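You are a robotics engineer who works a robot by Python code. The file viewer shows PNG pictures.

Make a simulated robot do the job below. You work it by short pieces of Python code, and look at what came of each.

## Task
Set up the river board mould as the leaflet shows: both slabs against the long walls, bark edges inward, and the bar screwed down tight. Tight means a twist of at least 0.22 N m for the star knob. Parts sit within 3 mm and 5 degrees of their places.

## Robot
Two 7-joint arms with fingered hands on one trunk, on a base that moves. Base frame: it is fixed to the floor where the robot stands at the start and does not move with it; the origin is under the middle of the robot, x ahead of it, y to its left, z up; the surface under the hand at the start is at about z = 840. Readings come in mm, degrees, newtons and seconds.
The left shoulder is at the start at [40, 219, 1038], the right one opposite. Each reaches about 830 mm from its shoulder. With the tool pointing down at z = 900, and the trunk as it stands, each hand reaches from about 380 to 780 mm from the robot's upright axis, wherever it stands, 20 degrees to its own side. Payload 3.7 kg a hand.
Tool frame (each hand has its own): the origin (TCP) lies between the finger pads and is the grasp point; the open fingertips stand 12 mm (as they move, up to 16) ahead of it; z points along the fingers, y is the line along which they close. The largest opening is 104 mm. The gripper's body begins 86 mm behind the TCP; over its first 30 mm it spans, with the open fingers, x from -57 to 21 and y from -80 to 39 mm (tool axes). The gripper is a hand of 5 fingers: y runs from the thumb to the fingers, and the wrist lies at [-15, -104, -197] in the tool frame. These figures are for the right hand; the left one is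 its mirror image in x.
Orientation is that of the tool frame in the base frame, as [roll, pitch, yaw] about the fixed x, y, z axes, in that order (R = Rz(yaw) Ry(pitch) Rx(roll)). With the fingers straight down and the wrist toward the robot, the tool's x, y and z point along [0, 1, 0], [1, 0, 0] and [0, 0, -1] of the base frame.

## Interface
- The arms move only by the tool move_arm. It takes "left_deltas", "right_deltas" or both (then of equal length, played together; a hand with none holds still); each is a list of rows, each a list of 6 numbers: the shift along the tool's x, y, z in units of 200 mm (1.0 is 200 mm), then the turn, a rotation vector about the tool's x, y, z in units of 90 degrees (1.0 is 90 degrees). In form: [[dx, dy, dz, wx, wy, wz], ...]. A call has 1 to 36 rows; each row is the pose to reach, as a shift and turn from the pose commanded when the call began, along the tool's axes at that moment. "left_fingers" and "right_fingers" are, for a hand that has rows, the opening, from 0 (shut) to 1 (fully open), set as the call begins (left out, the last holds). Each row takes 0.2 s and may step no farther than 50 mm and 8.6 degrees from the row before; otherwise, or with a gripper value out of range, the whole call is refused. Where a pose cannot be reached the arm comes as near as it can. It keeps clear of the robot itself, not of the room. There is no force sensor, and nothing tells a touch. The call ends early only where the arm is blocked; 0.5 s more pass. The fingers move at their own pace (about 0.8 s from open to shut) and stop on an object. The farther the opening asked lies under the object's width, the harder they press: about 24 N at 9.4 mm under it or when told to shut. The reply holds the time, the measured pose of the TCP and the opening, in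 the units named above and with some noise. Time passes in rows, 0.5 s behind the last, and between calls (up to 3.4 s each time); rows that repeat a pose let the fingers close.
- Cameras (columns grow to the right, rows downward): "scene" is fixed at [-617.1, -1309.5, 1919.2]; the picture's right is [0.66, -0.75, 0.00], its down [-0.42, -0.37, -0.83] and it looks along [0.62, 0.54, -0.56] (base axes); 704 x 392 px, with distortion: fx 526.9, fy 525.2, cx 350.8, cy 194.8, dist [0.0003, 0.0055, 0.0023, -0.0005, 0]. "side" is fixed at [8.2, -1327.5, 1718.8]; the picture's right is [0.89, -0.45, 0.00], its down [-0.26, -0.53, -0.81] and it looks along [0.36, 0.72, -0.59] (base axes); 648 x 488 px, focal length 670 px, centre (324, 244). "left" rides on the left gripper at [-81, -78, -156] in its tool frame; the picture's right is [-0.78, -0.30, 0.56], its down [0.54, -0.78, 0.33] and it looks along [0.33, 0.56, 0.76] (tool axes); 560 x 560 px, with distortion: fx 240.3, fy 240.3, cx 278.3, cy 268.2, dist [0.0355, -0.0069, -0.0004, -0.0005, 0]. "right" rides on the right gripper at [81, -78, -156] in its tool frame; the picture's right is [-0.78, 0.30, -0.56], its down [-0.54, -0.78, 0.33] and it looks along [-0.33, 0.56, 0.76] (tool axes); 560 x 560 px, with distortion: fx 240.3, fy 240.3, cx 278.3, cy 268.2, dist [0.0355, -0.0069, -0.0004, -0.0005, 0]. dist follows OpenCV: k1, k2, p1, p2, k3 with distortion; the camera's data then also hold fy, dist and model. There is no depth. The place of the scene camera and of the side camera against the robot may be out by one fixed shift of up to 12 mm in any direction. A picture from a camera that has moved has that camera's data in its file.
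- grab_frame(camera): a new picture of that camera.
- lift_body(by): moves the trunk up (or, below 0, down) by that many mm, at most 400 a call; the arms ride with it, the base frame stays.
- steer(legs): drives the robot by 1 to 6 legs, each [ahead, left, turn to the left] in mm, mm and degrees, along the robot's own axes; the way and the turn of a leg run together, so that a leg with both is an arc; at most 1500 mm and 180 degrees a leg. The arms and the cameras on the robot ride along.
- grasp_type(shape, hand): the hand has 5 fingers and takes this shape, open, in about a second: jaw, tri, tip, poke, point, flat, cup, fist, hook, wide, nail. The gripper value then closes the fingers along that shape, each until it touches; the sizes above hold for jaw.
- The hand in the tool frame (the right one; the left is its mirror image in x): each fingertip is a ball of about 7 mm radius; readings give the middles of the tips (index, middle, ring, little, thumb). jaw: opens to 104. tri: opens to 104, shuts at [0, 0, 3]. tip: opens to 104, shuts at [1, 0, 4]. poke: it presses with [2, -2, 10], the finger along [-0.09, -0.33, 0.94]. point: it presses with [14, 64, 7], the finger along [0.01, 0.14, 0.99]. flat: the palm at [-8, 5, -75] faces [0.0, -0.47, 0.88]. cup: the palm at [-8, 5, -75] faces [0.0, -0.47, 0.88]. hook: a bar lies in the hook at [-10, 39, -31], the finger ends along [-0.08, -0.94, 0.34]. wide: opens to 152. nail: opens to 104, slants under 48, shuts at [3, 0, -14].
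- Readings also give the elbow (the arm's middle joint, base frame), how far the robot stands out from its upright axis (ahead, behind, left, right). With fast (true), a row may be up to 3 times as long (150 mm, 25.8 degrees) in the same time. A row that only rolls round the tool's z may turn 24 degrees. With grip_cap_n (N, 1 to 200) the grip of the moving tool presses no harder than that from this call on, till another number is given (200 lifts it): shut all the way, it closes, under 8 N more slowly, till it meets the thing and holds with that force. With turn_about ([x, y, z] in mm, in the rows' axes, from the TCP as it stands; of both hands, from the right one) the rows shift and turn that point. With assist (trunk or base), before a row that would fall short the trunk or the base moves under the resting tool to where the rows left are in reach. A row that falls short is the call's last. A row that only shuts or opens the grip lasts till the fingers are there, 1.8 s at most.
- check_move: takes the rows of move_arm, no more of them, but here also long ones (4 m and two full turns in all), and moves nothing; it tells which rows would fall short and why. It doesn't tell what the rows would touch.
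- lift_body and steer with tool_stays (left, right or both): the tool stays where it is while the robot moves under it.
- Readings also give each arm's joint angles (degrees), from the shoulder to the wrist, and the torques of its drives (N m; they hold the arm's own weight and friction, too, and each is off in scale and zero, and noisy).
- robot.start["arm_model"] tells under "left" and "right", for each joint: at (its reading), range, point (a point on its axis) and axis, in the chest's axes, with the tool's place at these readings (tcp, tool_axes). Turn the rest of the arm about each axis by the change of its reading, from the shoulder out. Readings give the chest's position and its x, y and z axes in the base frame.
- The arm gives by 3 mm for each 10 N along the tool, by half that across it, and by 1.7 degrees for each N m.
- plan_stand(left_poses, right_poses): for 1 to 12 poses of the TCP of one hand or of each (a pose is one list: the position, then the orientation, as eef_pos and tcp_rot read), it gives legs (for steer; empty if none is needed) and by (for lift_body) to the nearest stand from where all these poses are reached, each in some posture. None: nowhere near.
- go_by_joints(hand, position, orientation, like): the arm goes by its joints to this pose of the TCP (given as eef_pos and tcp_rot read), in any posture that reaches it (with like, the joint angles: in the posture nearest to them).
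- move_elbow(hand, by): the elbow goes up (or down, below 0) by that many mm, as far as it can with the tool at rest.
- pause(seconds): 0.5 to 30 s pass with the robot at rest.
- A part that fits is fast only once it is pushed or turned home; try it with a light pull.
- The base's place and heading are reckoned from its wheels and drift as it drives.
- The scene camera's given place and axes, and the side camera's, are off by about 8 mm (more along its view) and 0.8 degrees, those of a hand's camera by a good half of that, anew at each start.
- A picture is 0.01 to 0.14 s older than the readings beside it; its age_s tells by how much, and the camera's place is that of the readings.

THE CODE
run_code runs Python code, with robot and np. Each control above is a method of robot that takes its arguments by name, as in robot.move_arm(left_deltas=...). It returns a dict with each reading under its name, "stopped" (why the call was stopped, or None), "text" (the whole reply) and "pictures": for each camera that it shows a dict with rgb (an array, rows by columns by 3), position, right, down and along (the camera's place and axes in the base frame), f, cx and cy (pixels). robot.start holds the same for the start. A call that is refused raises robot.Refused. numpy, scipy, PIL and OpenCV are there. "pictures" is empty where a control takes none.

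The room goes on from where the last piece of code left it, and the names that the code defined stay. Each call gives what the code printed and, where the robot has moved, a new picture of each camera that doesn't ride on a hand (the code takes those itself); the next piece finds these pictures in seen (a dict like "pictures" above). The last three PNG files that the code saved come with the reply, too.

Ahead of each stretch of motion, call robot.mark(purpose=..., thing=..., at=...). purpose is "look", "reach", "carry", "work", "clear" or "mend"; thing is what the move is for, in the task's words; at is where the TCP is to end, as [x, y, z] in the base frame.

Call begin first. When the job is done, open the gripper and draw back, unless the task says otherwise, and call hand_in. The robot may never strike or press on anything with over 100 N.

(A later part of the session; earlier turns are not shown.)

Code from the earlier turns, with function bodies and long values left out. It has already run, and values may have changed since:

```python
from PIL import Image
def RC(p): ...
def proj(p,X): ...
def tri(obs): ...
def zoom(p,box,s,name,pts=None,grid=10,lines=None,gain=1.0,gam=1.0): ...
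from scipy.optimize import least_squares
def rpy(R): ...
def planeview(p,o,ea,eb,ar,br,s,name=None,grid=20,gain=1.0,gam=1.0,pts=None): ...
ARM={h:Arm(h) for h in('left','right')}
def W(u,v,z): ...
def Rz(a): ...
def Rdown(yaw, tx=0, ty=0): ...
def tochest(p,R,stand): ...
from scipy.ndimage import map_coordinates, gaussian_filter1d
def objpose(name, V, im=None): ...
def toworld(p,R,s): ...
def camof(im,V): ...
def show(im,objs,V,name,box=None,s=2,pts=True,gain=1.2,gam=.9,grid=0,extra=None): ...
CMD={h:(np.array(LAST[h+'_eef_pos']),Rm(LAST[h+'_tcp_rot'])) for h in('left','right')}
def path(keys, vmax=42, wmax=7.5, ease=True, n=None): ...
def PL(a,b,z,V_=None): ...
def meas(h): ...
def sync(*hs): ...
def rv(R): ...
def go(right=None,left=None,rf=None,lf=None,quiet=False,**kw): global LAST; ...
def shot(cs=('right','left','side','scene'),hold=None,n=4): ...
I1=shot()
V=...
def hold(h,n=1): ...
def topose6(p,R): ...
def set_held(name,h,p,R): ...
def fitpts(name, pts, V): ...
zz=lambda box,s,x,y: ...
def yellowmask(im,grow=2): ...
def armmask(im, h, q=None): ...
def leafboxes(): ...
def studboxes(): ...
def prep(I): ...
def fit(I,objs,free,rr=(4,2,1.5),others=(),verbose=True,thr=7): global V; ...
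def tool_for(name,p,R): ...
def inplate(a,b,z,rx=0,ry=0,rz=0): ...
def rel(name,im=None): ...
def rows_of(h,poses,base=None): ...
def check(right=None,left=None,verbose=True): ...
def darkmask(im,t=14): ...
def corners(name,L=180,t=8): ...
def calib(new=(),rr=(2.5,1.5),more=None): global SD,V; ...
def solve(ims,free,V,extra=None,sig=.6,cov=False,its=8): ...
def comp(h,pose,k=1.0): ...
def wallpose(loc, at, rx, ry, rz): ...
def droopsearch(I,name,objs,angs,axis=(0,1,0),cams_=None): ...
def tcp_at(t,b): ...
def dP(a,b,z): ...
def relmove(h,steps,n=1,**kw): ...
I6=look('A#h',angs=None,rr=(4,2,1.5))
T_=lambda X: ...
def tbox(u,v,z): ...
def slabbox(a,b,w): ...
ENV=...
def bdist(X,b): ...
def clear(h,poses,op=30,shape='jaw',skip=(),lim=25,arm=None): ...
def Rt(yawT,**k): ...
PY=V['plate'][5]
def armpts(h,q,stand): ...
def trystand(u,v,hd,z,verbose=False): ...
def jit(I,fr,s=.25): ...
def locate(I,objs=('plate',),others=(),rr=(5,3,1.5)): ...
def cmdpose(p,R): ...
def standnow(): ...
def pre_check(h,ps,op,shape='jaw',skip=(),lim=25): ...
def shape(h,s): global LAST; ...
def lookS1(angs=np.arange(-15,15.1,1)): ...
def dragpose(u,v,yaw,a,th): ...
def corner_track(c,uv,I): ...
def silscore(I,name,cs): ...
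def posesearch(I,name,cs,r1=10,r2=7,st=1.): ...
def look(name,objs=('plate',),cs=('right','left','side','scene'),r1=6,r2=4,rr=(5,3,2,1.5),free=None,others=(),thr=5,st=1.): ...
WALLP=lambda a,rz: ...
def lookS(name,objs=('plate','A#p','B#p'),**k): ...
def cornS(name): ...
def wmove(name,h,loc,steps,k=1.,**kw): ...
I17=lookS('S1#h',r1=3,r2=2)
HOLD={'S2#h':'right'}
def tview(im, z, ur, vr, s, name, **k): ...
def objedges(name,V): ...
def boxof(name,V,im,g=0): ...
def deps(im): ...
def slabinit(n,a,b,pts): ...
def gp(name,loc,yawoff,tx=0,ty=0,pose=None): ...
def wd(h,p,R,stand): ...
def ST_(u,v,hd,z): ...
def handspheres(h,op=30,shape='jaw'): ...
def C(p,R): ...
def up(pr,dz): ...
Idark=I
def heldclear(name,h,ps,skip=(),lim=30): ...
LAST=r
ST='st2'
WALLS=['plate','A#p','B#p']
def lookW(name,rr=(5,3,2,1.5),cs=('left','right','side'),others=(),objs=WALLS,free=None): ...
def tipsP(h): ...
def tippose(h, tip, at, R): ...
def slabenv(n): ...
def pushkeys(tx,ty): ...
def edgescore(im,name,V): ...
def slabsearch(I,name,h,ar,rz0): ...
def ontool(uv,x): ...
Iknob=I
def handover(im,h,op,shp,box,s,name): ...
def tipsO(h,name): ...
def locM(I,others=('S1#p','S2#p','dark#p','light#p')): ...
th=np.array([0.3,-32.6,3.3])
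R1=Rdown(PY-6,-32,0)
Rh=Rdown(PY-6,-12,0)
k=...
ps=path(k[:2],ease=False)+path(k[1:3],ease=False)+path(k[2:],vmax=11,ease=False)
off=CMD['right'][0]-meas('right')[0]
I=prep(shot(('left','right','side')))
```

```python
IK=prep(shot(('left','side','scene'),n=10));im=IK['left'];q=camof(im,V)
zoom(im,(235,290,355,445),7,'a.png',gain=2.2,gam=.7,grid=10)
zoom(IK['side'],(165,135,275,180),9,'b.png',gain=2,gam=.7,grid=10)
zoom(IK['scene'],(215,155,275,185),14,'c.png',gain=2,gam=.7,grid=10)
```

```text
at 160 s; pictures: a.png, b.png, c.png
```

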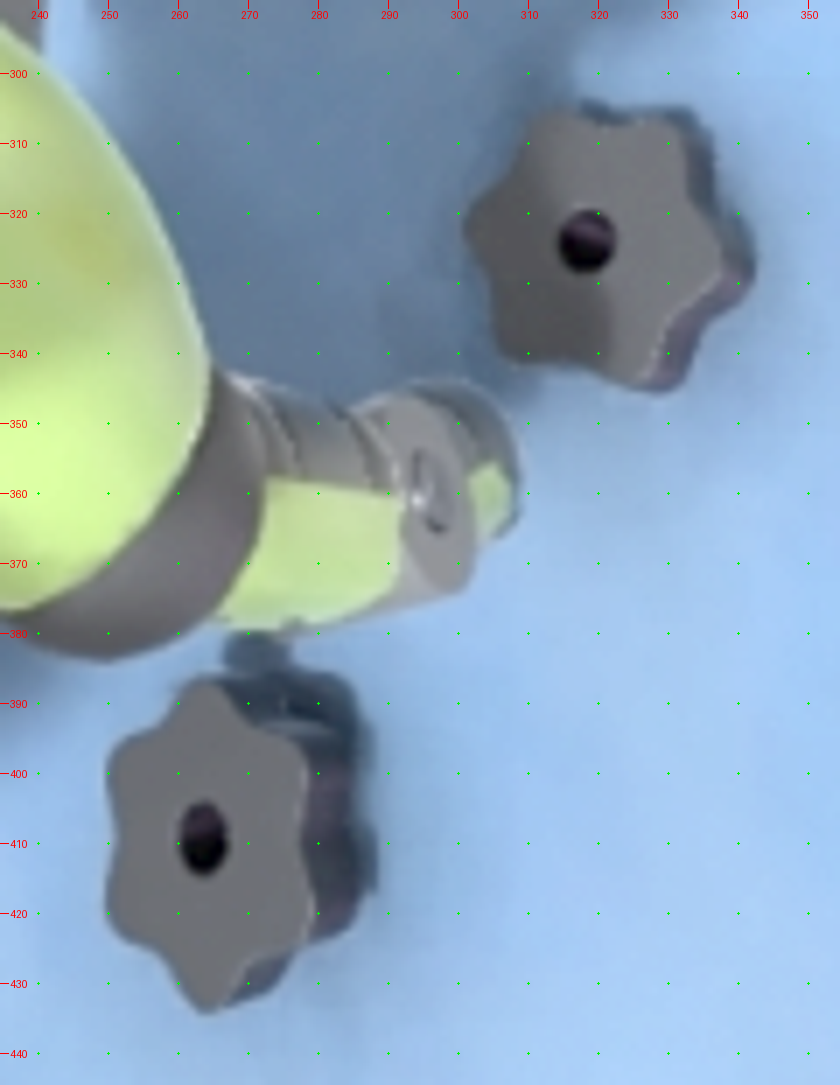

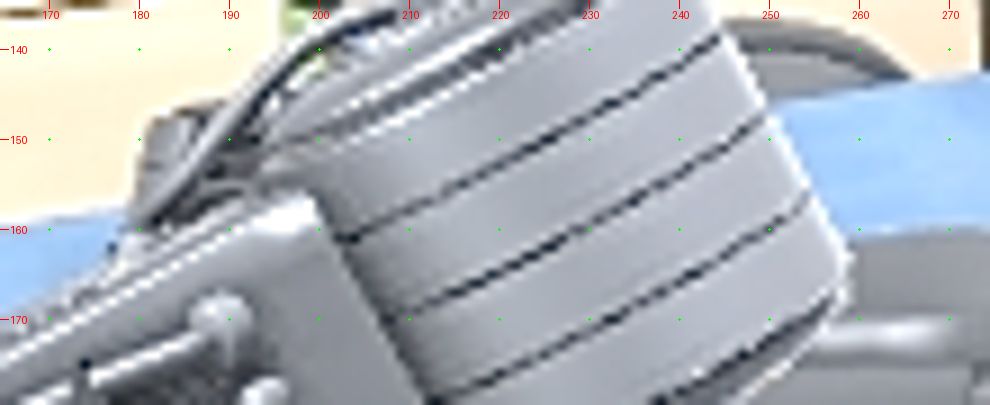

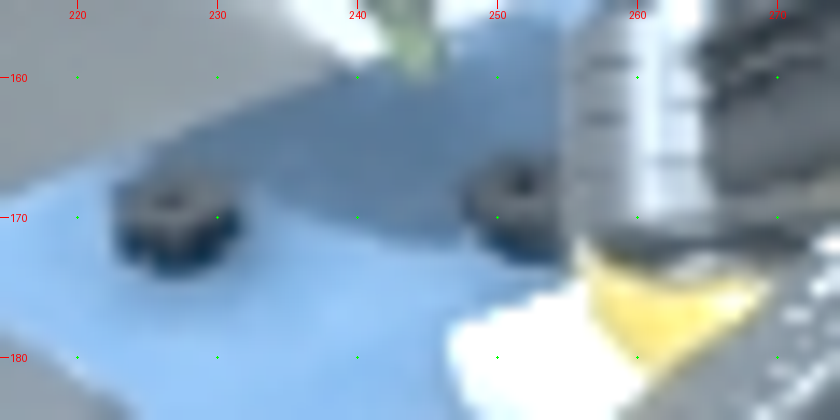

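```python
zoom(Iknob['side'],(172,150,198,176),24,'b.png',gain=2,gam=.7,grid=5)
qs=camof(IK['scene'],V)
X1,e1=tri([(q,np.array([263.6,409.4])),(qs,np.array([226.6,168.9]))]);X2,e2=tri([(q,np.array([318.4,324.0])),(qs,np.array([251.9,167.7]))]);print(X1,e1,X2,e2)
print([ (n,list(globals()[n].keys())) for n in ['I1','I2','I3','I4','I5'] ])
a=planeview(q,[X1[0],X1[1],861],[0,-1,0],[-1,0,0],(-30,30),(-30,30),8,None,grid=10,gain=2.2,gam=.7)
b=planeview(q,[X2[0],X2[1],861],[0,-1,0],[-1,0,0],(-30,30),(-30,30),8,None,grid=10,gain=2.2,gam=.7)
c=Image.new('RGB',(960,480));c.paste(a,(0,0));c.paste(b,(480,0));c.save('a.png')
# earlier hand pictures that show a knob from low down
cand=[]
for n in ['IM0']+['I%d'%i for i in range(1,21)]:
    G=globals().get(n)
    if not isinstance(G,dict): continue
    for h in('left','right'):
        if h in G and 'st' in G[h]:
            qq=camof(G[h],V)
            for X in(X1,X2):
                cc=RC(qq)@(X-qq['position']);uv=proj(qq,X)[0]
                if cc[2]>0 and 10<uv[0]<550 and 10<uv[1]<550 and np.hypot(cc[0],cc[1])<1.7*cc[2]: cand.append((n,h,uv.round(),round(np.linalg.norm(cc)),round(np.degrees(np.arcsin((qq['position'][2]-X[2])/np.linalg.norm(cc))))))
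for c_ in cand: print(c_)
```

```text
[377.77 233.53 858.85] [0.5, 0.5] [444.8  161.13 861.26] [0.1, 0.1]
[('I1', ['right', 'left', 'side', 'scene']), ('I2', ['right', 'side', 'left']), ('I3', ['right', 'side', 'left']), ('I4', ['right', 'side', 'left']), ('I5', ['right', 'left', 'side', 'scene'])]
('IM0', 'left', array([273., 423.]), 617, 54)
('IM0', 'left', array([290., 377.]), 584, 59)
('I1', 'left', array([448., 356.]), 395, 86)
('I1', 'left', array([375., 317.]), 410, 73)
('I2', 'left', array([449., 357.]), 395, 86)
('I2', 'left', array([375., 317.]), 410, 73)
('I3', 'left', array([449., 356.]), 395, 86)
('I3', 'left', array([375., 317.]), 410, 73)
('I4', 'left', array([449., 356.]), 395, 86)
('I4', 'left', array([375., 317.]), 410, 73)
('I5', 'left', array([446., 355.]), 395, 86)
('I5', 'left', array([373., 316.]), 410, 73)
('I5', 'right', array([373., 398.]), 482, 37)
('I5', 'right', array([341., 440.]), 420, 43)
('I6', 'left', array([447., 355.]), 396, 86)
('I6', 'left', array([374., 316.]), 411, 73)
('I6', 'right', array([448., 399.]), 421, 25)
('I6', 'right', array([423., 456.]), 351, 30)
('I7', 'left', array([447., 357.]), 396, 86)
('I7', 'left', array([374., 318.]), 410, 73)
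('I7', 'right', array([161.,  48.]), 719, 31)
('I7', 'right', array([190.,  90.]), 655, 34)
('I16', 'right', array([ 65., 105.]), 563, 37)
('I16', 'right', array([130., 141.]), 512, 41)
('I17', 'left', array([500., 459.]), 117, 41)
('I17', 'right', array([ 68., 105.]), 563, 37)
('I17', 'right', array([133., 141.]), 513, 41)
('I18', 'left', array([545., 538.]), 356, 67)
('I19', 'left', array([545., 538.]), 356, 67)
('I20', 'left', array([545., 537.]), 356, 68)
('I20', 'right', array([229.,  75.]), 608, 21)
('I20', 'right', array([254., 122.]), 554, 23)
at 160 s; pictures: b.png, a.png
```

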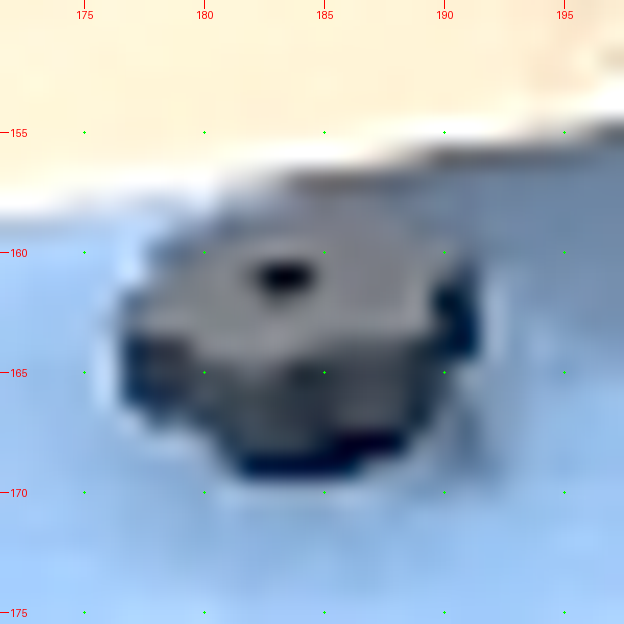

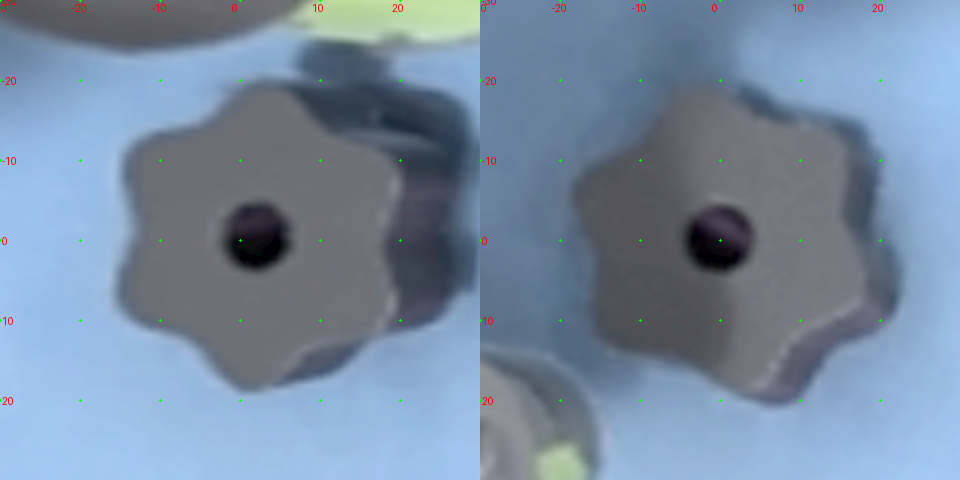

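```python
zoom(I17['left'],(440,390,560,530),7,'a.png',gain=2.2,gam=.7,grid=10)
zoom(I6['right'],(395,375,475,485),9,'b.png',gain=2.2,gam=.7,grid=10)
```

```text
at 160 s; pictures: a.png, b.png
```

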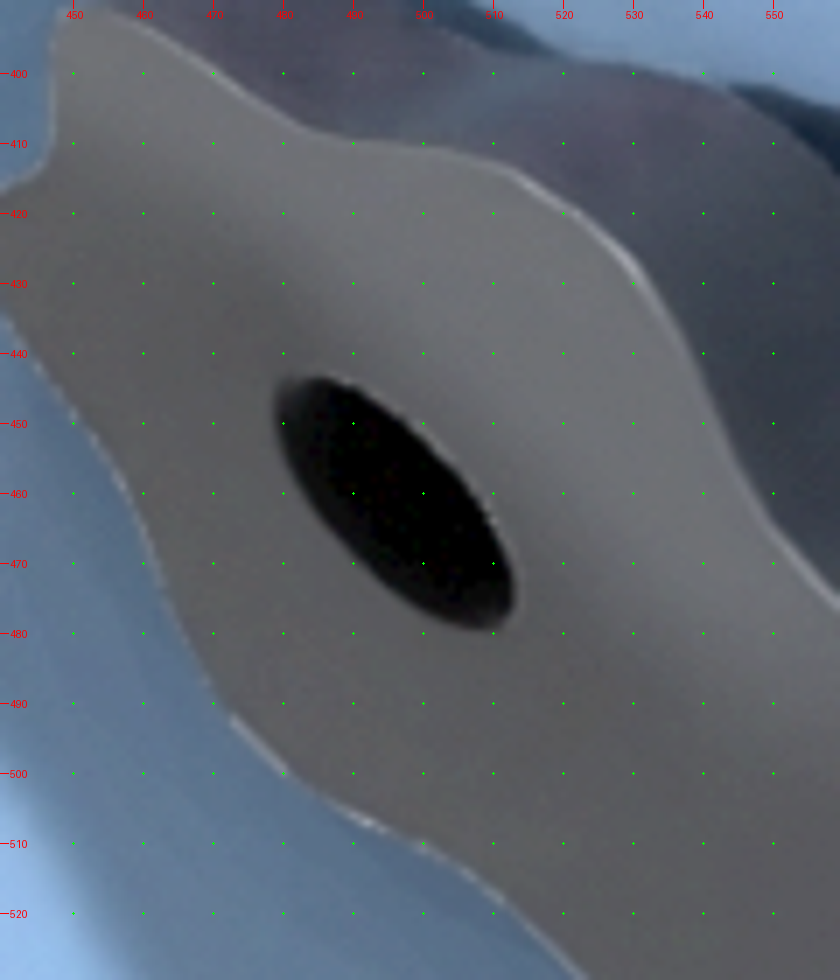

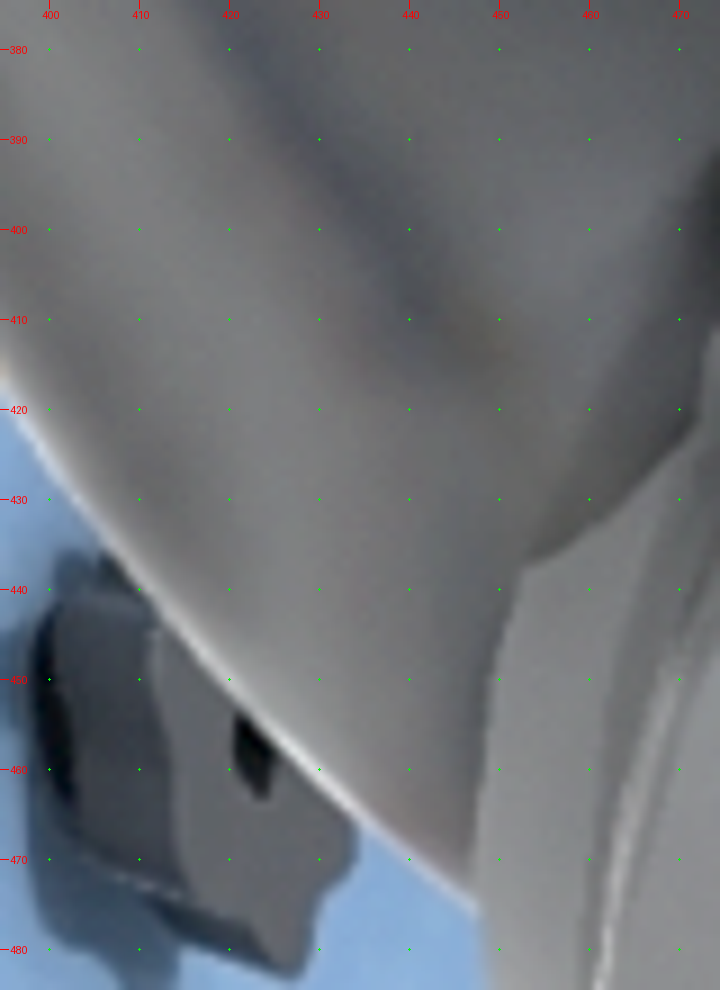

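```python
V['Kd']=np.array([17.5,1.6,4.2,14.])  # mean radius, lobe height, hole radius, star thickness
_objpose=objpose
def objpose(name,V,im=None):
    if name in('K1','K2'): v=V[name];return np.array(v[:3]),Rz(v[3])
    return _objpose(name,V,im)
def kcurves(Kd,n=48):
    t=(np.arange(n)+.5)*2*np.pi/n
    f=lambda t:np.c_[(Kd[0]+Kd[1]*np.cos(6*t))*np.cos(t),(Kd[0]+Kd[1]*np.cos(6*t))*np.sin(t),0*t]
    th=np.arange(16)*2*np.pi/16;g=lambda t:np.c_[Kd[2]*np.cos(t),Kd[2]*np.sin(t),0*t]
    P=np.r_[f(t),g(th),f(t)-[0,0,Kd[3]]];Tg=np.r_[f(t+.01)-f(t-.01),g(th+.01)-g(th-.01),f(t+.01)-f(t-.01)];Tg/=np.linalg.norm(Tg,axis=1)[:,None]
    return P,Tg,np.r_[np.zeros(n),np.ones(16),2*np.ones(n)]
def kedges(im,name,Rr,thr=2.,bot=True,mask=None):
    q=camof(im,V);p,R=objpose(name,V,im);P,Tg,kind=kcurves(V['Kd']);X=p+P@R.T;uv=proj(q,X);tg=proj(q,X+.1*Tg@R.T)-uv;tg/=np.linalg.norm(tg,axis=1)[:,None];nr=np.c_[-tg[:,1],tg[:,0]]
    out=np.cross(Tg,[0,0,1.])@R.T;vd=q['position']-X;vd/=np.linalg.norm(vd,axis=1)[:,None];fc=(out*vd).sum(1);px=q['f']/np.linalg.norm(q['position']-p)
    ok=(kind<2)|((fc>0)&bot);side=fc*V['Kd'][3]*px
    ok&=~((kind!=1)&(side>.3)&(side<2.5))
    H,Wd=im['rgb'].shape[:2];ok&=(uv[:,0]>6)&(uv[:,0]<Wd-7)&(uv[:,1]>6)&(uv[:,1]<H-7)
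    if mask is not None: ok&=mask[np.clip(uv[:,1].round().astype(int),0,H-1),np.clip(uv[:,0].round().astype(int),0,Wd-1)]==0
    Ig=np.sqrt(im['rgb'].astype(float))*10;ss=np.arange(-Rr-2,Rr+2.01,.25);res=[]
    for i in np.where(ok)[0]:
        pp=uv[i]+ss[:,None,None]*nr[i]+np.array([-.7,0,.7])[None,:,None]*tg[i]
        pr=np.stack([map_coordinates(Ig[...,k],[pp[...,1],pp[...,0]],order=1,mode='nearest').mean(1) for k in range(3)],1)
        g=gaussian_filter1d(pr,2.2,axis=0,order=1,mode='nearest')*4;gm=np.linalg.norm(g,axis=1)/1.7
        pk=[k for k in range(8,len(ss)-8) if gm[k]>=gm[k-1] and gm[k]>gm[k+1] and gm[k]>thr]
        if not pk: continue
        k=max(pk,key=lambda k:gm[k]*np.exp(-(ss[k]/Rr)**2));s_=ss[k]+.125*(gm[k-1]-gm[k+1])/(gm[k-1]-2*gm[k]+gm[k+1])
        res.append((i,*(uv[i]+s_*nr[i]),*nr[i]))
    return np.array(res).reshape(-1,5)
def kfit(obs,free,rr=(3,2,1.2),bot=True,verbose=True,usemask=True):
    global V
    for Rr in rr:
        E=[(im,n,kedges(im,n,Rr,bot=bot,mask=im.get('kmask',im.get('mask')) if usemask else None)) for im,n in obs]
        idx=[(k,i) for k,s in free.items() for i in range(len(s)) if s[i]>0]
        if Rr==rr[0]: mu=np.array([V[k][i] for k,i in idx]);sg=np.array([free[k][i] for k,i in idx])
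        def f(x,raw=False):
            U=dict(V)
            for k in free: U[k]=V[k].copy()
            for (k,i),v in zip(idx,x): U[k][i]=v
            P=kcurves(U['Kd'])[0];r=[]
            for im,n,A in E:
                if not len(A): r.append(np.zeros(0));continue
                p,R=objpose(n,U,im);r.append(((proj(camof(im,U),p+P[A[:,0].astype(int)]@R.T)-A[:,1:3])*A[:,3:5]).sum(1))
            if raw: return U,r
            r=np.concatenate(r)/.5;return np.r_[np.sign(r)*np.sqrt(np.log1p(r*r)),(x-mu)/sg]
        s=least_squares(f,[V[k][i] for k,i in idx],diff_step=None,x_scale=sg);V,r=f(s.x,True)
    if verbose:
        sd=np.sqrt(np.diag(np.linalg.inv(s.jac.T@s.jac)))
        for k in free: print(k,V[k],'sd',np.array([d for d,(kk,i) in zip(sd,idx) if kk==k]))
        print([(len(x),round(float(np.median(abs(x))),2) if len(x) else None) for x in r])
def kshow(im,name,fn=None,half=40,s=6,gain=2.2,extra=()):
    q=camof(im,V);p,R=objpose(name,V,im);P,Tg,kind=kcurves(V['Kd']);uv=proj(q,p+P@R.T);c=proj(q,p)[0].round().astype(int)
    L=[np.r_[uv[kind==k],uv[kind==k][:1]] for k in(0,1,2)]+[proj(q,x) for x in extra]
    return zoom(im,(c[0]-half,c[1]-half,c[0]+half,c[1]+half),s,fn,lines=L,grid=0,gain=gain,gam=.7)
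def tile(ims,fn):
    c=Image.new('RGB',(sum(i.width for i in ims),max(i.height for i in ims)));x=0
    for i in ims: c.paste(i,(x,0));x+=i.width
    c.save(fn)
print(tri([(q,np.array([263.6,409.4])),(camof(Iknob['side'],V),np.array([183.2,161.1]))]),tri([(q,np.array([318.4,324.0])),(camof(I17['left'],V),np.array([495.5,461.5]))]))
V['K1']=np.array([377.8,232,860.5,-3.]);V['K2']=np.array([444.8,161.1,860.5,12.])
im=IK['left'];im['kmask']=None
kfit([(im,'K1'),(im,'K2'),(I17['left'],'K2'),(I1['left'],'K1'),(I1['left'],'K2'),(Iknob['side'],'K1')],{'K1':[3,3,3,10],'K2':[3,3,3,10],'Kd':[1,1,1,3]},usemask=False)
tile([kshow(im,'K1'),kshow(im,'K2'),kshow(I17['left'],'K2',half=80,s=3)],'a.png')
tile([kshow(I1['left'],'K1',half=20,s=12),kshow(I6['right'],'K2',half=40),kshow(Iknob['side'],'K1',half=12,s=20)],'b.png')
```

```text
(array([377.74, 230.87, 862.18]), [0.6, 0.6]) (array([444.74, 160.78, 862.93]), [0.5, 0.5])
K1 [378.32 232.4  859.79  -3.02] sd [0.07 0.09 0.16 0.5 ]
K2 [445.59 161.44 861.17   8.72] sd [0.12 0.06 0.15 0.43]
Kd [17.85  1.78  3.87 12.68] sd [0.05 0.06 0.06 0.21]
[(72, 0.2), (68, 0.44), (23, 0.81), (77, 0.24), (49, 0.24), (60, 0.41)]
at 160 s; pictures: a.png, b.png
```

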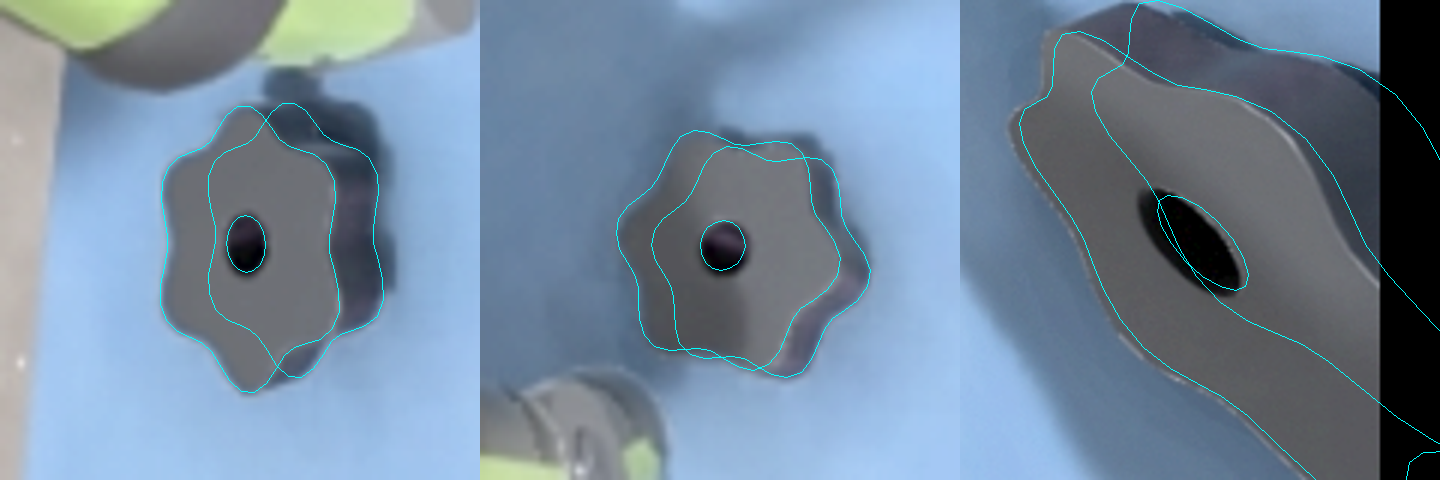

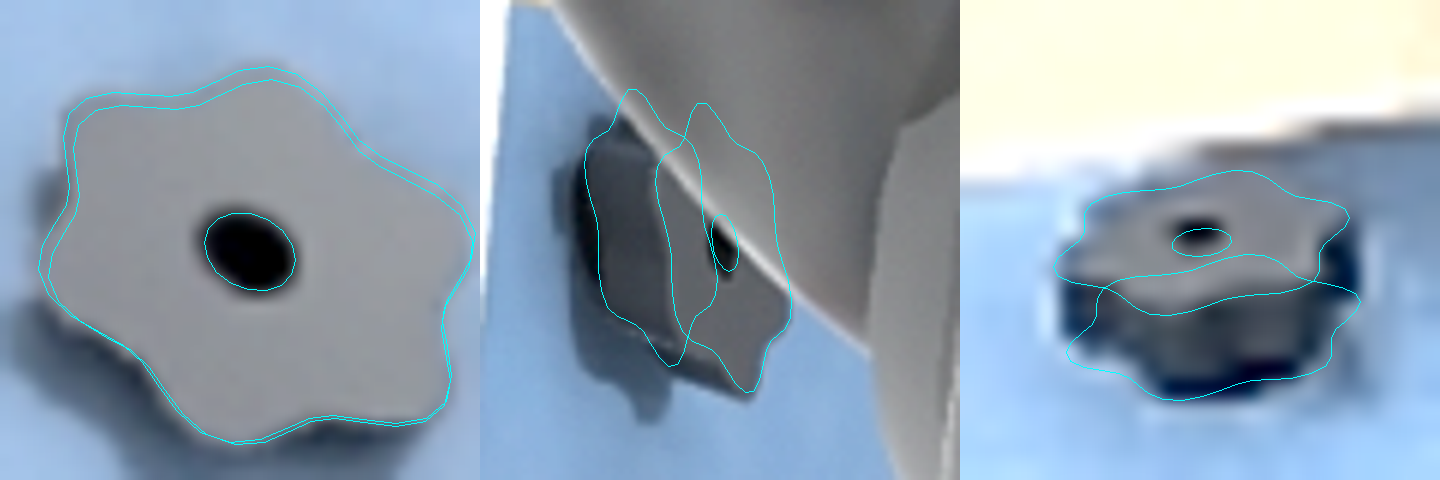

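```python
V['K1'][2]=V['K2'][2]=861.6;V['Kd']=np.array([17.8,1.8,4.15,13.])
kfit([(im,'K1'),(im,'K2')],{'K1':[3,3,0,10],'K2':[3,3,0,10],'Kd':[.3,.3,.3,1]},usemask=False)
QREF={'left':np.array([126.,30,-105,100,90,-85,40]),'right':np.array([118.,35,-95,105,90,-85,40])}
def stroke(h,P,stand,tx=0):
    a=ARM[h];sx=1 if h=='right' else -1;x,y,hh,z=stand;sh=Rz(hh)@[40,-219*sx,0]+[x,y,1036.7+z];br=np.degrees(np.arctan2(P[1]-sh[1],P[0]-sh[0]))
    q0,e=a.ik(*tochest(P,Rdown(br+20*sx,tx),stand),QREF[h],it=100);out=[]
    if e>3e-3: return None
    for s in(1,-1):
        q=q0.copy();k=0
        while k<260:
            q2,e=a.ik(*tochest(P,Rdown(br+20*sx+s*(k+8),tx),stand),q,it=30)
            if e>3e-3: break
            q=q2;k+=8
        out.append((round(br+20*sx+s*k),q.round().astype(int).tolist()))
    return round(np.linalg.norm((P-sh)[:2])),round(br),out[0][0]-out[1][0],out
for sB in [(120,-160,8.3,0),(120,-160,8.3,100),(100,-120,15,0),(0,-60,8.3,0),(100,30,8.3,0)]:
    print(sB)
    for h in('right','left'):
        for a_ in(-112,112): print('  ',h,a_,stroke(h,PL(a_,0,90),ST_(*sB)))
```

```text
K1 [378.36 230.82 861.6   -3.2 ] sd [0.09 0.1  0.69]
K2 [444.85 160.93 861.6    9.95] sd [0.1  0.09 0.67]
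Kd [17.62  1.79  4.03 11.64] sd [0.06 0.08 0.09 0.36]
[(70, 0.11), (69, 0.13)]
(120, -160, 8.3, 0)
   right -112 (376, 55, 336, [(267, [127, -20, -96, 86, 135, -112, -168]), (-69, [139, -20, -99, 94, 131, -103, 169])])
   right 112 (504, 31, 256, [(163, [109, -10, -115, 31, 156, -112, -118]), (-93, [122, -20, -124, 51, 123, -112, 148])])
   left -112 None
   left 112 (468, -23, 296, [(125, [126, -16, -144, 52, 149, -112, 164]), (-171, [113, 1, -120, 45, 155, -112, -128])])
(120, -160, 8.3, 100)
   right -112 (376, 55, 288, [(251, [101, -20, -96, 86, 122, -112, -145]), (-37, [106, -19, -94, 111, 91, -112, 164])])
   right 112 (504, 31, 280, [(179, [98, -14, -114, 28, 142, -112, -135]), (-101, [106, -18, -116, 51, 111, -112, 162])])
   left -112 None
   left 112 (468, -23, 336, [(117, [116, -12, -136, 61, 134, -102, 169]), (-219, [106, -7, -122, 51, 131, -112, -169])])
(100, -120, 15, 0)
   right -112 (330, 52, 368, [(272, [124, -6, -96, 100, 132, -112, -164]), (-96, [157, -18, -124, 98, 161, -91, 169])])
   right 112 (471, 26, 296, [(174, [113, 3, -122, 45, 156, -112, -129]), (-122, [125, -13, -144, 52, 148, -112, 165])])
   left -112 (308, -34, 216, [(-46, [123, 37, -91, 141, 90, -60, 59]), (-262, [124, -1, -95, 107, 130, -112, -166])])
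   left 112 (523, -25, 224, [(83, [118, -19, -112, 53, 106, -112, 137]), (-141, [99, -10, -79, 29, 123, -111, -98])])
(0, -60, 8.3, 0)
   right -112 (372, 31, 360, [(243, [124, 0, -110, 87, 135, -112, -167]), (-117, [146, -14, -138, 87, 157, -96, 169])])
   right 112 (555, 15, 208, [(115, [99, 5, -78, 21, 119, -105, -89]), (-93, [113, -11, -124, 36, 105, -112, 126])])
   left -112 (402, -38, 344, [(102, [139, -17, -124, 80, 145, -102, 169]), (-242, [126, -11, -113, 75, 140, -112, -169])])
   left 112 (613, -29, 136, [(39, [114, -18, -111, 44, 89, -92, 96]), (-97, [99, -10, -78, 19, 117, -87, -65])])
(100, 30, 8.3, 0)
   right -112 None
   right 112 (430, 9, 328, [(197, [125, 8, -139, 62, 152, -112, -165]), (-131, [130, 4, -141, 71, 140, -107, 169])])
   left -112 (381, -57, 288, [(51, [139, -20, -94, 98, 122, -100, 159]), (-237, [119, -20, -94, 78, 143, -112, -140])])
   left 112 (564, -41, 160, [(27, [121, -20, -105, 66, 93, -92, 108]), (-133, [99, -19, -75, 26, 121, -99, -81])])
at 160 s; pictures: none, as the robot has not moved
```

```python
sB=W(130,-150,0);cur=np.array(LAST['robot x, y, heading']);d=sB[:2]-toworld(np.r_[cur[:2],0],np.eye(3),V[ST])[0][:2];dW=np.r_[d,0];print('drive',d)
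gB=gp('bar',[0,0,12],180,0,-10);print(T_(gB[0]),gB[0][2],rpy(gB[1]))
p0=CMD['right'];press=(p0[0]+dP(1.5,0,0),p0[1])
preB=C(gB[0]-dW+[0,0,70],gB[1])
pR=[press]+path([press,(p0[0]+dP(-8,0,5),p0[1]),(p0[0]+dP(-14,-10,60),p0[1]),C(PL(40,-170,125),Rt(35,tx=-12,ty=-4)),preB])
gK=C(V['K1'][:3]+Rz(26.8)@[.7,0,-2.6],Rdown(26.8));gKc=comp('left',gK)
pL=path([CMD['left'],up(gKc,32),gKc],vmax=25)
ENV['K2']=(V['K2'][:3].copy(),np.eye(3),np.array([-20,-20,-20.]),np.array([20,20,0.]))
pre_check('right',pR[2:],49,'tri',lim=20);pre_check('left',pL,56,'tri')
if check(right=pR,left=hold('left',4)+pL):
    robot.mark(purpose='reach',thing='star knob',at=[float(x) for x in gK[0]])
    go(right=pR,left=hold('left',4)+pL,lf=54)
    I=prep(shot());im=I['left']
    kfit([(im,'K1')],{'K1':[2,2,0,5]},usemask=True);kshow(im,'K1','a.png',half=70,s=6)
    print(tipsO('left','K1'))
    locM(I)
```

```text
drive [ 114.96 -110.53]
[[ 686.6 -580.4  871.2]] 871.223931912272 [180.    10.   170.81]
right 16 rows; ik 0.001 [ 117.   63. -117.   46.  139.  -93. -100.] {}
left 7 rows; ik 0.001 [ 105.   72. -100.  140.   59.  -92.   94.] {'table': (10.5, 'middle', 6)}
every row is in reach
t 165.1
right pos [ 481.9  -563.82  939.87] err [ 1.35 -2.3  -1.36] roterr [-0.18  0.07 -0.05] open 48.7 q [ 115.   63. -113.   46.  136.  -94. -100.]
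left pos [373.84 229.31 861.82] err [ 1.16 -3.84 -1.46] roterr [-0.07  0.01 -0.2 ] open 53.7 q [102.  72. -98. 140.  58. -92.  94.]
K1 [376.98 231.74 861.6   -3.24] sd [0.12 0.12 0.99]
[(41, 0.21)]
[[ 32.9   6.7  -3.6]
 [ 23.6  20.   -3.9]
 [-30.6 -20.6  -3.3]]
[ 2.75  0.   -0.23] [-88.     0.18  -8.27   0.01   0.31 180.03] [88.11  0.14 -7.81 -0.    0.4  -0.  ]
at 165 s; pictures: scene, side, a.png
```

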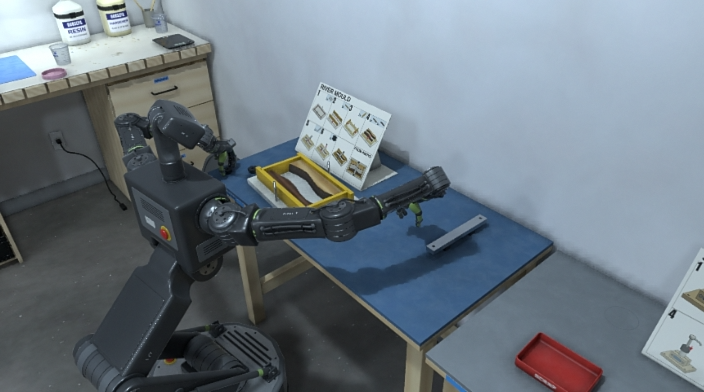

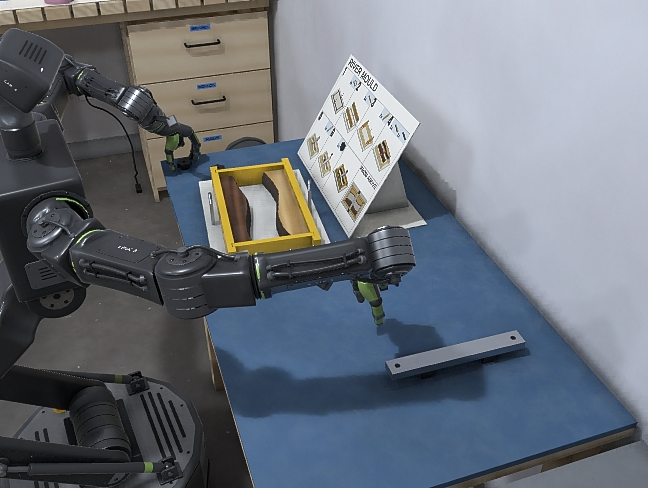

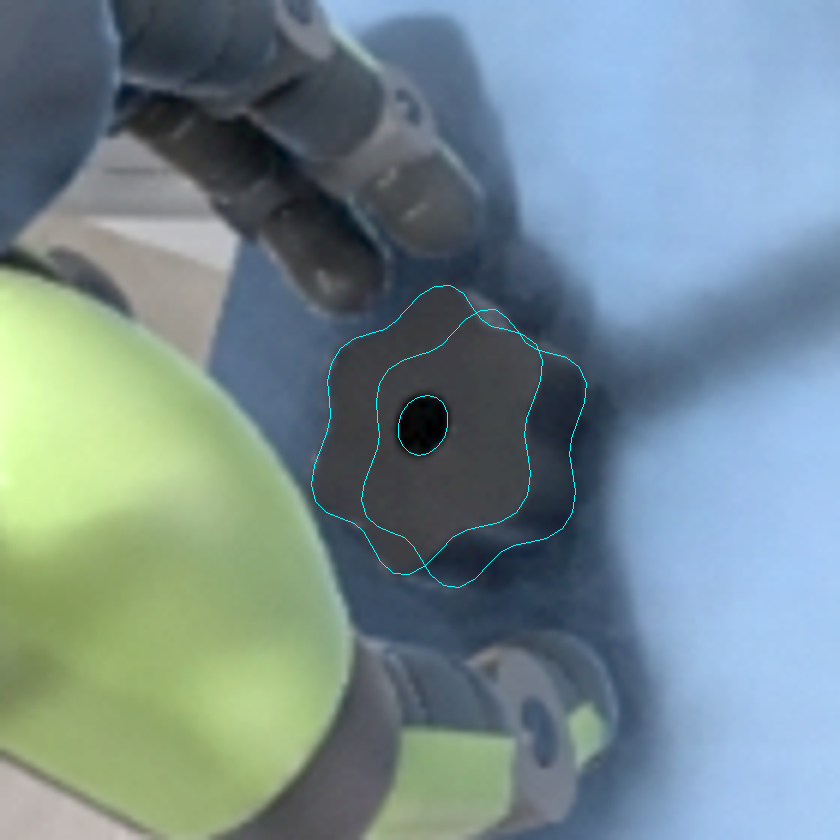

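```python
im['jit']=None;kfit([(im,'K1')],{'K1':[2,2,0,5]})
gK=C(V['K1'][:3]+Rz(26.8)@[.7,0,-2.6],Rdown(26.8));gKc=comp('left',gK)
go(left=[gKc],lf=44,quiet=True)
go(left=hold('left',4),lf=0,grip_cap_n=12);print(LAST['left_fingertips']);print(tipsO('left','K1'))
set_held('K1#h','left',*objpose('K1',V));HOLD['K1#h']='left';print(V['K1#h'])
I=prep(shot(('left',),hold=dict(HOLD),n=8));im=I['left'];kfit([(im,'K1#h')],{'K1#h':[2,2,.7,2,2,8]});kshow(im,'K1#h','a.png',half=70,s=6)
```

```text
K1 [378.29 231.36 861.6   -3.84] sd [0.12 0.12 1.06]
[(40, 0.16)]
t 167.5
left pos [375.31 233.59 858.28] err [ 1.25 -3.43 -2.18] roterr [0.25 0.05 0.17] open 29.8 q [102.  72. -98. 140.  58. -92.  94.]
[[-9.4, 22.9, 4.3], [9.6, 22.9, 3.8], [24.6, -7.0, -63.2], [35.4, -7.1, -68.3], [0.0, -22.2, 3.6]]
[[ 25.1   4.5  -7.6]
 [ 15.3  20.8  -7. ]
 [-18.4 -10.7  -7. ]]
[ -0.29  -0.96  -3.32 179.68   0.06 121.01]
K1#h [ -1.21  -1.47  -3.6  180.19   0.37 119.81] sd [0.3  0.37 0.64 1.01 1.69 1.17]
[(31, 0.23)]
at 168 s; pictures: scene, side, a.png
```

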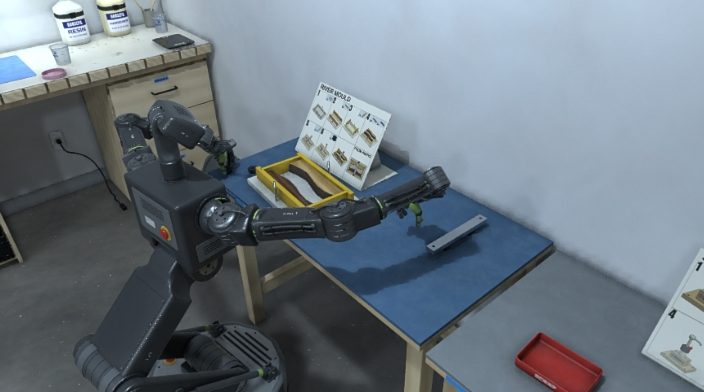

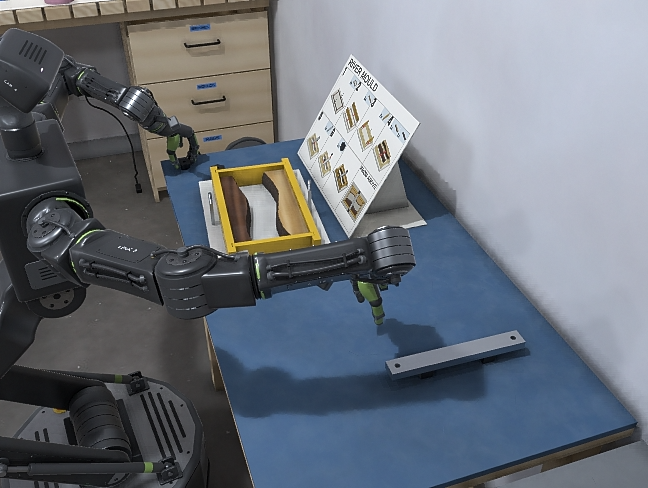

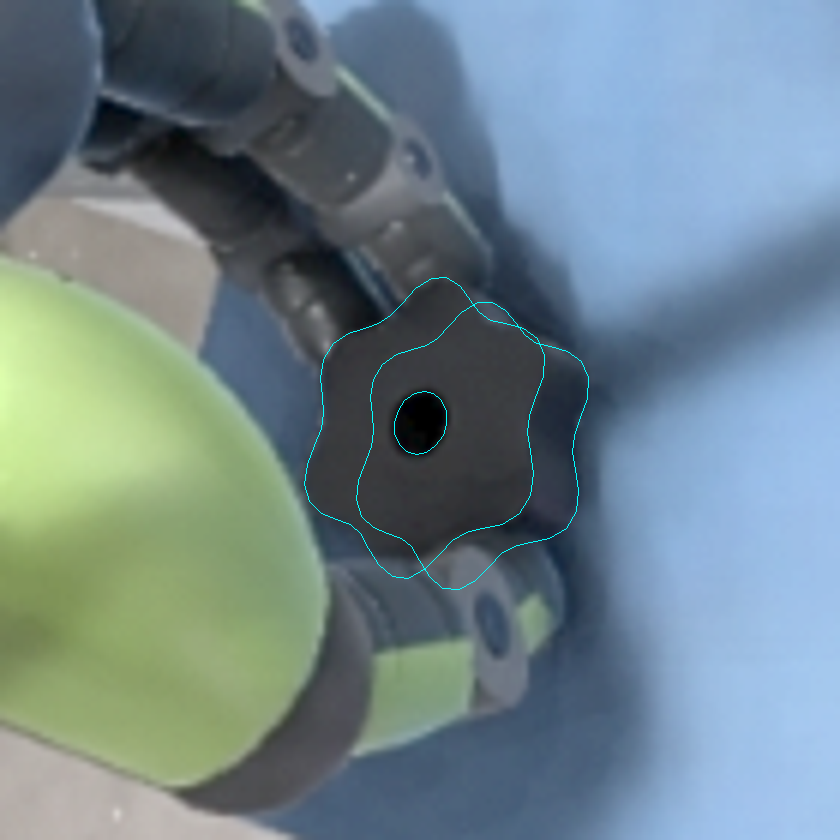

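```python
wp=C(PL(70,150,135)-dW,Rdown(PY-15))
pL=path([CMD['left'],up(CMD['left'],8),up(CMD['left'],45),wp],vmax=36)
pre_check('left',pL,30,'tri')
robot.mark(purpose='carry',thing='star knob',at=[float(x) for x in PL(70,150,135)])
if check(left=pL):
    go(left=pL)
    off={h:(CMD[h][0]-meas(h)[0]) for h in('left','right')}
    robot.mark(purpose='reach',thing='bar',at=[float(x) for x in gB[0]])
    r=robot.steer(legs=[[float(d[0]),float(d[1]),0.0]]);LAST=r;print(r['stopped'],r['robot x, y, heading'],r['time_s'])
    sync();V['st3']=V[ST].copy();ST='st3'
    I=prep(shot(hold=dict(HOLD)))
    locate(I,['plate','A#p','B#p','bar'],others=['dark#p','light#p','S1#p','S2#p'],rr=(8,5,3,1.5))
    show(I['left'],['plate','A#p','B#p','dark#p','light#p'],V,'a.png',None,2,gain=1.2,gam=.8)
    show(I['right'],['bar'],V,'b.png',None,2,gain=1.3,gam=.8)
```

```text
left 10 rows; ik 0.001 [112.  58. -85. 114.  92. -74.  31.] {}
every row is in reach
t 170.1
left pos [445.04 127.27 995.56] err [ 2.3  -4.53 -2.8 ] roterr [ 0.07 -0.01 -0.02] open 28.3 q [111.  58. -85. 114.  91. -74.  32.]
None [100.3, -163.6, 0.3] 172.1
st3 [ 3.05 -0.6  -0.24] sd [0.24 0.29 0.02]
jjleft [-0.05  0.31  0.08 -0.04 -0.02 -0.02] sd [0.18 0.19 0.17 0.03 0.03 0.02]
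jjright [ 0.03  0.26 -0.15 -0.04  0.    0.03] sd [0.2  0.2  0.2  0.02 0.03 0.02]
{'left': (362, 0.08), 'right': (205, 0.09)}
at 172 s; pictures: scene, side, a.png, b.png
```

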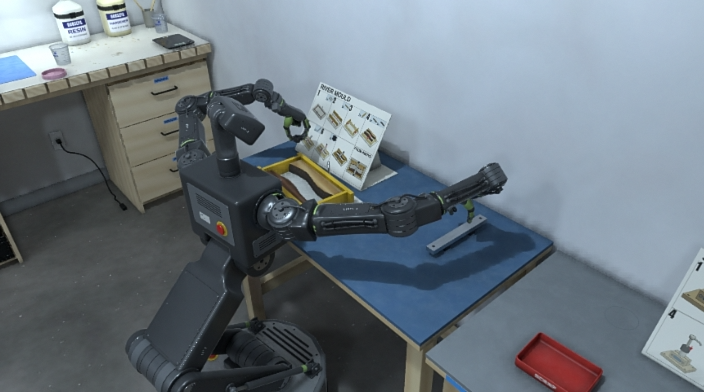

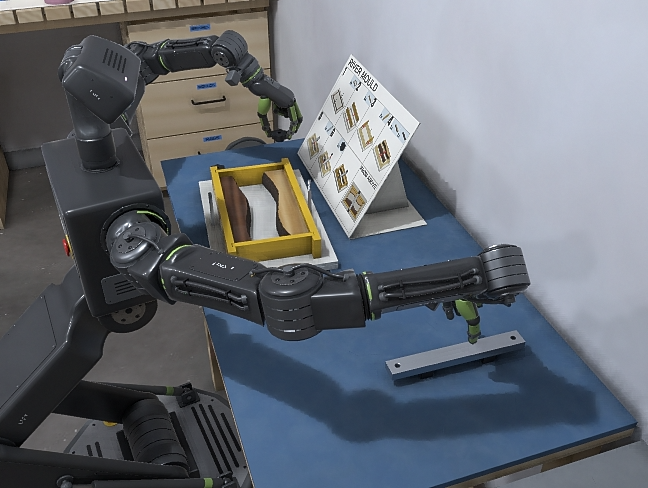

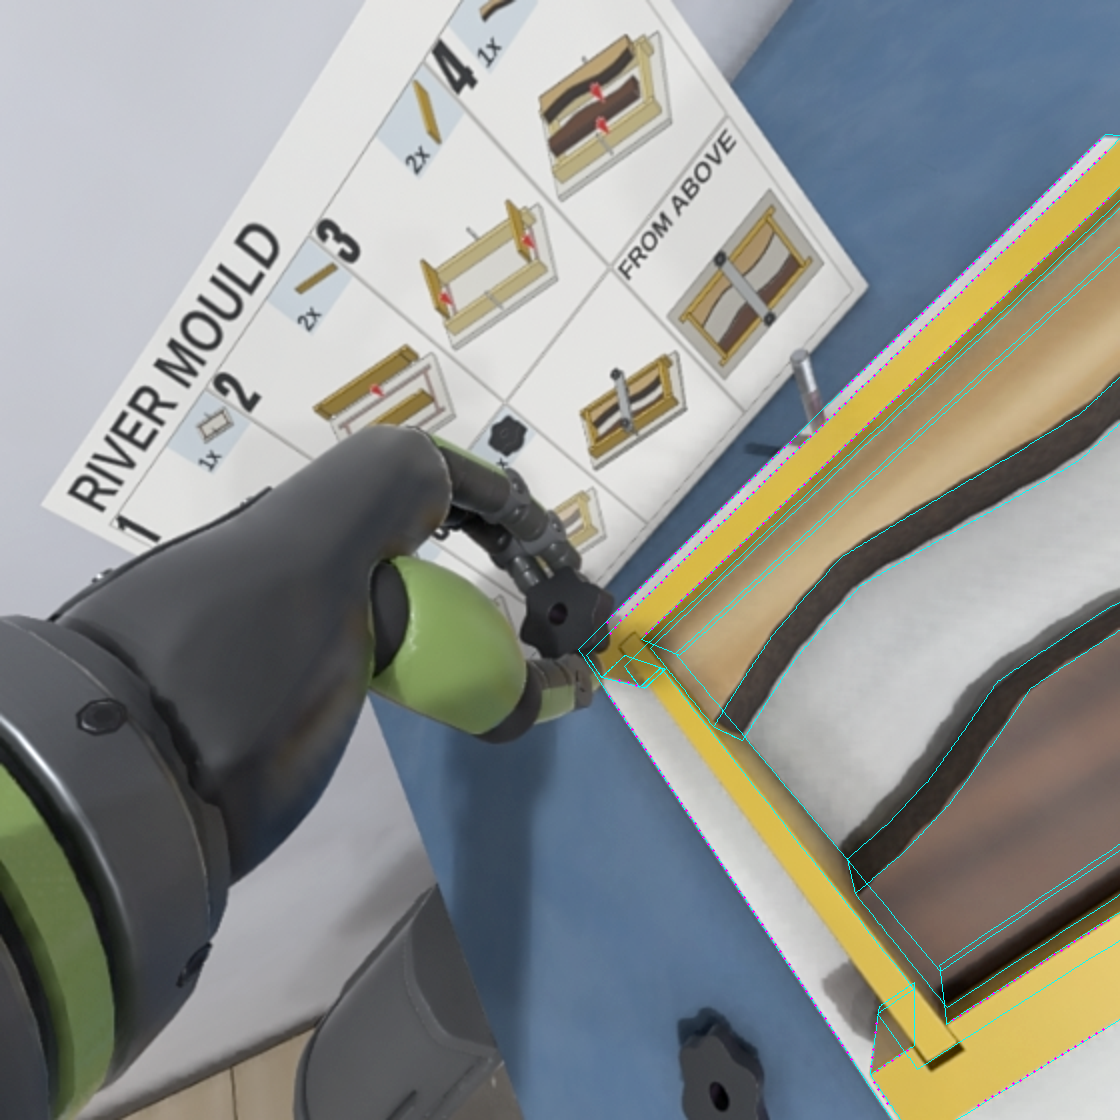

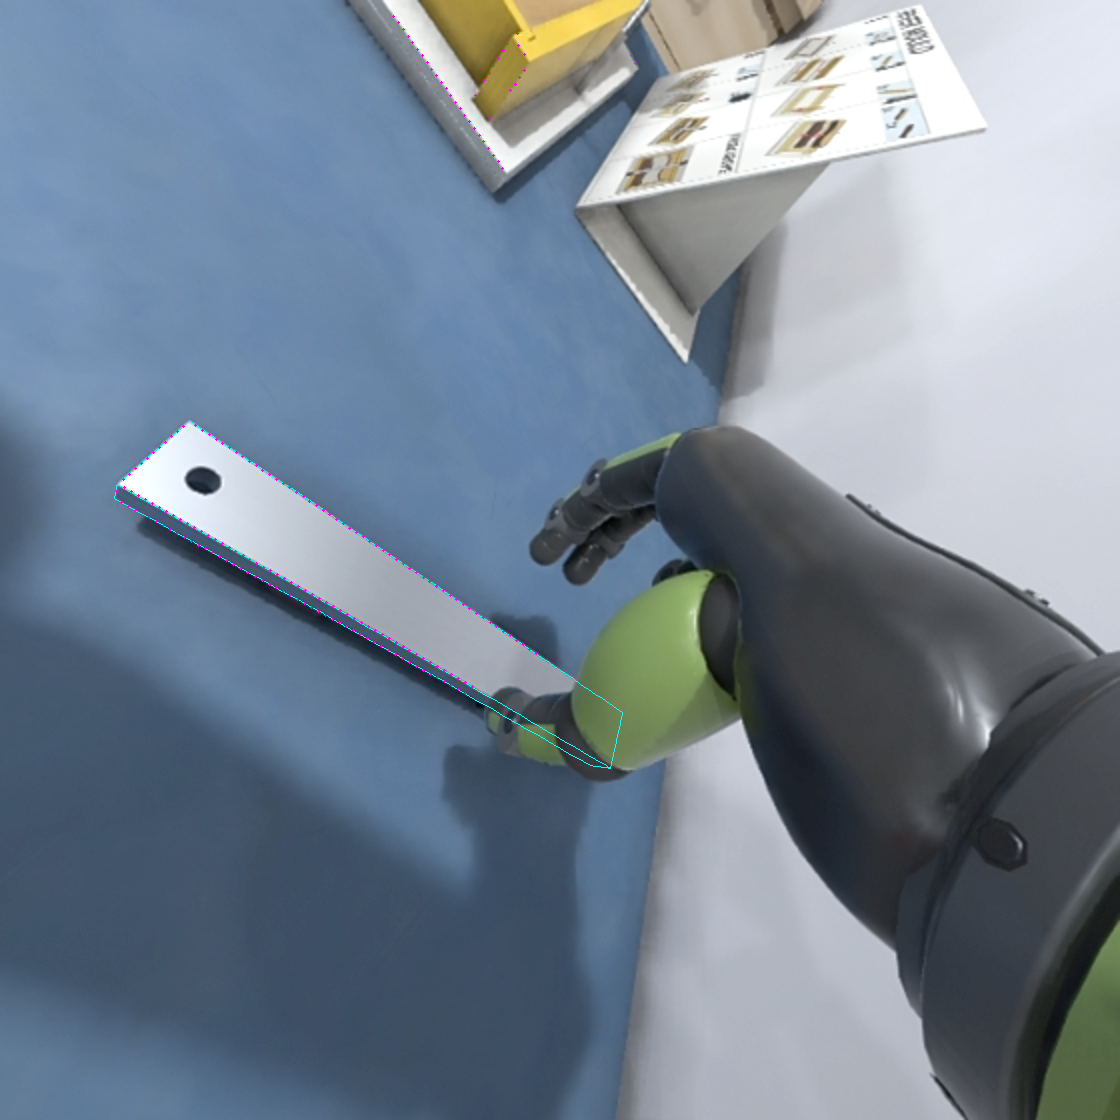

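```python
Ibar=I
V['light#p'][1]=0;V['dark#p'][1]=0
fit({'left':I['left'],'side':I['side']},['dark#p','light#p'],{'dark#p':(None,[2,1,.2,.05,.05,1]),'light#p':(None,[2,1,.2,.05,.05,1])},rr=(2,1.5),others=['A#p','B#p','S1#p','S2#p'],thr=5)
bp,bR=objpose('bar',V);top=bp+[0,0,V['Bd'][2]]
a=planeview(camof(I['right'],V),top,bR[:,0],bR[:,1],(-20,20),(-135,-95),12,None,grid=5,gain=1,gam=1)
b=planeview(camof(I['side'],V),top,bR[:,0],bR[:,1],(-20,20),(95,135),12,None,grid=5,gain=1,gam=1)
c=planeview(camof(Idark['left'],V),top,bR[:,0],bR[:,1],(-20,20),(-135,-95),12,None,grid=5,gain=1,gam=1)
tile([a,b,c],'a.png');print(T_(bp+bR@[0,-112,0]))
planeview(camof(I['side'],V),bp+bR@[16,0,0],bR[:,1],[0,0,-1],(-135,135),(-25,25),4,'b.png',grid=10,gain=1.6,gam=.7);print(bR[:,0])
```

```text
dark#p [-80.66   1.65  -0.08   0.    -0.09 180.01] sd [0.11 0.41 0.2  0.05 0.05 0.08]
light#p [81.16  0.58  0.17  0.02  0.02 -0.05] sd [0.09 0.44 0.2  0.05 0.05 0.07]
{'left': (167, 0.25), 'side': (21, 0.14)}
[[ 574.6 -578.6  859.2]]
[-0.16 -0.99  0.  ]
at 172 s; pictures: a.png, b.png
```

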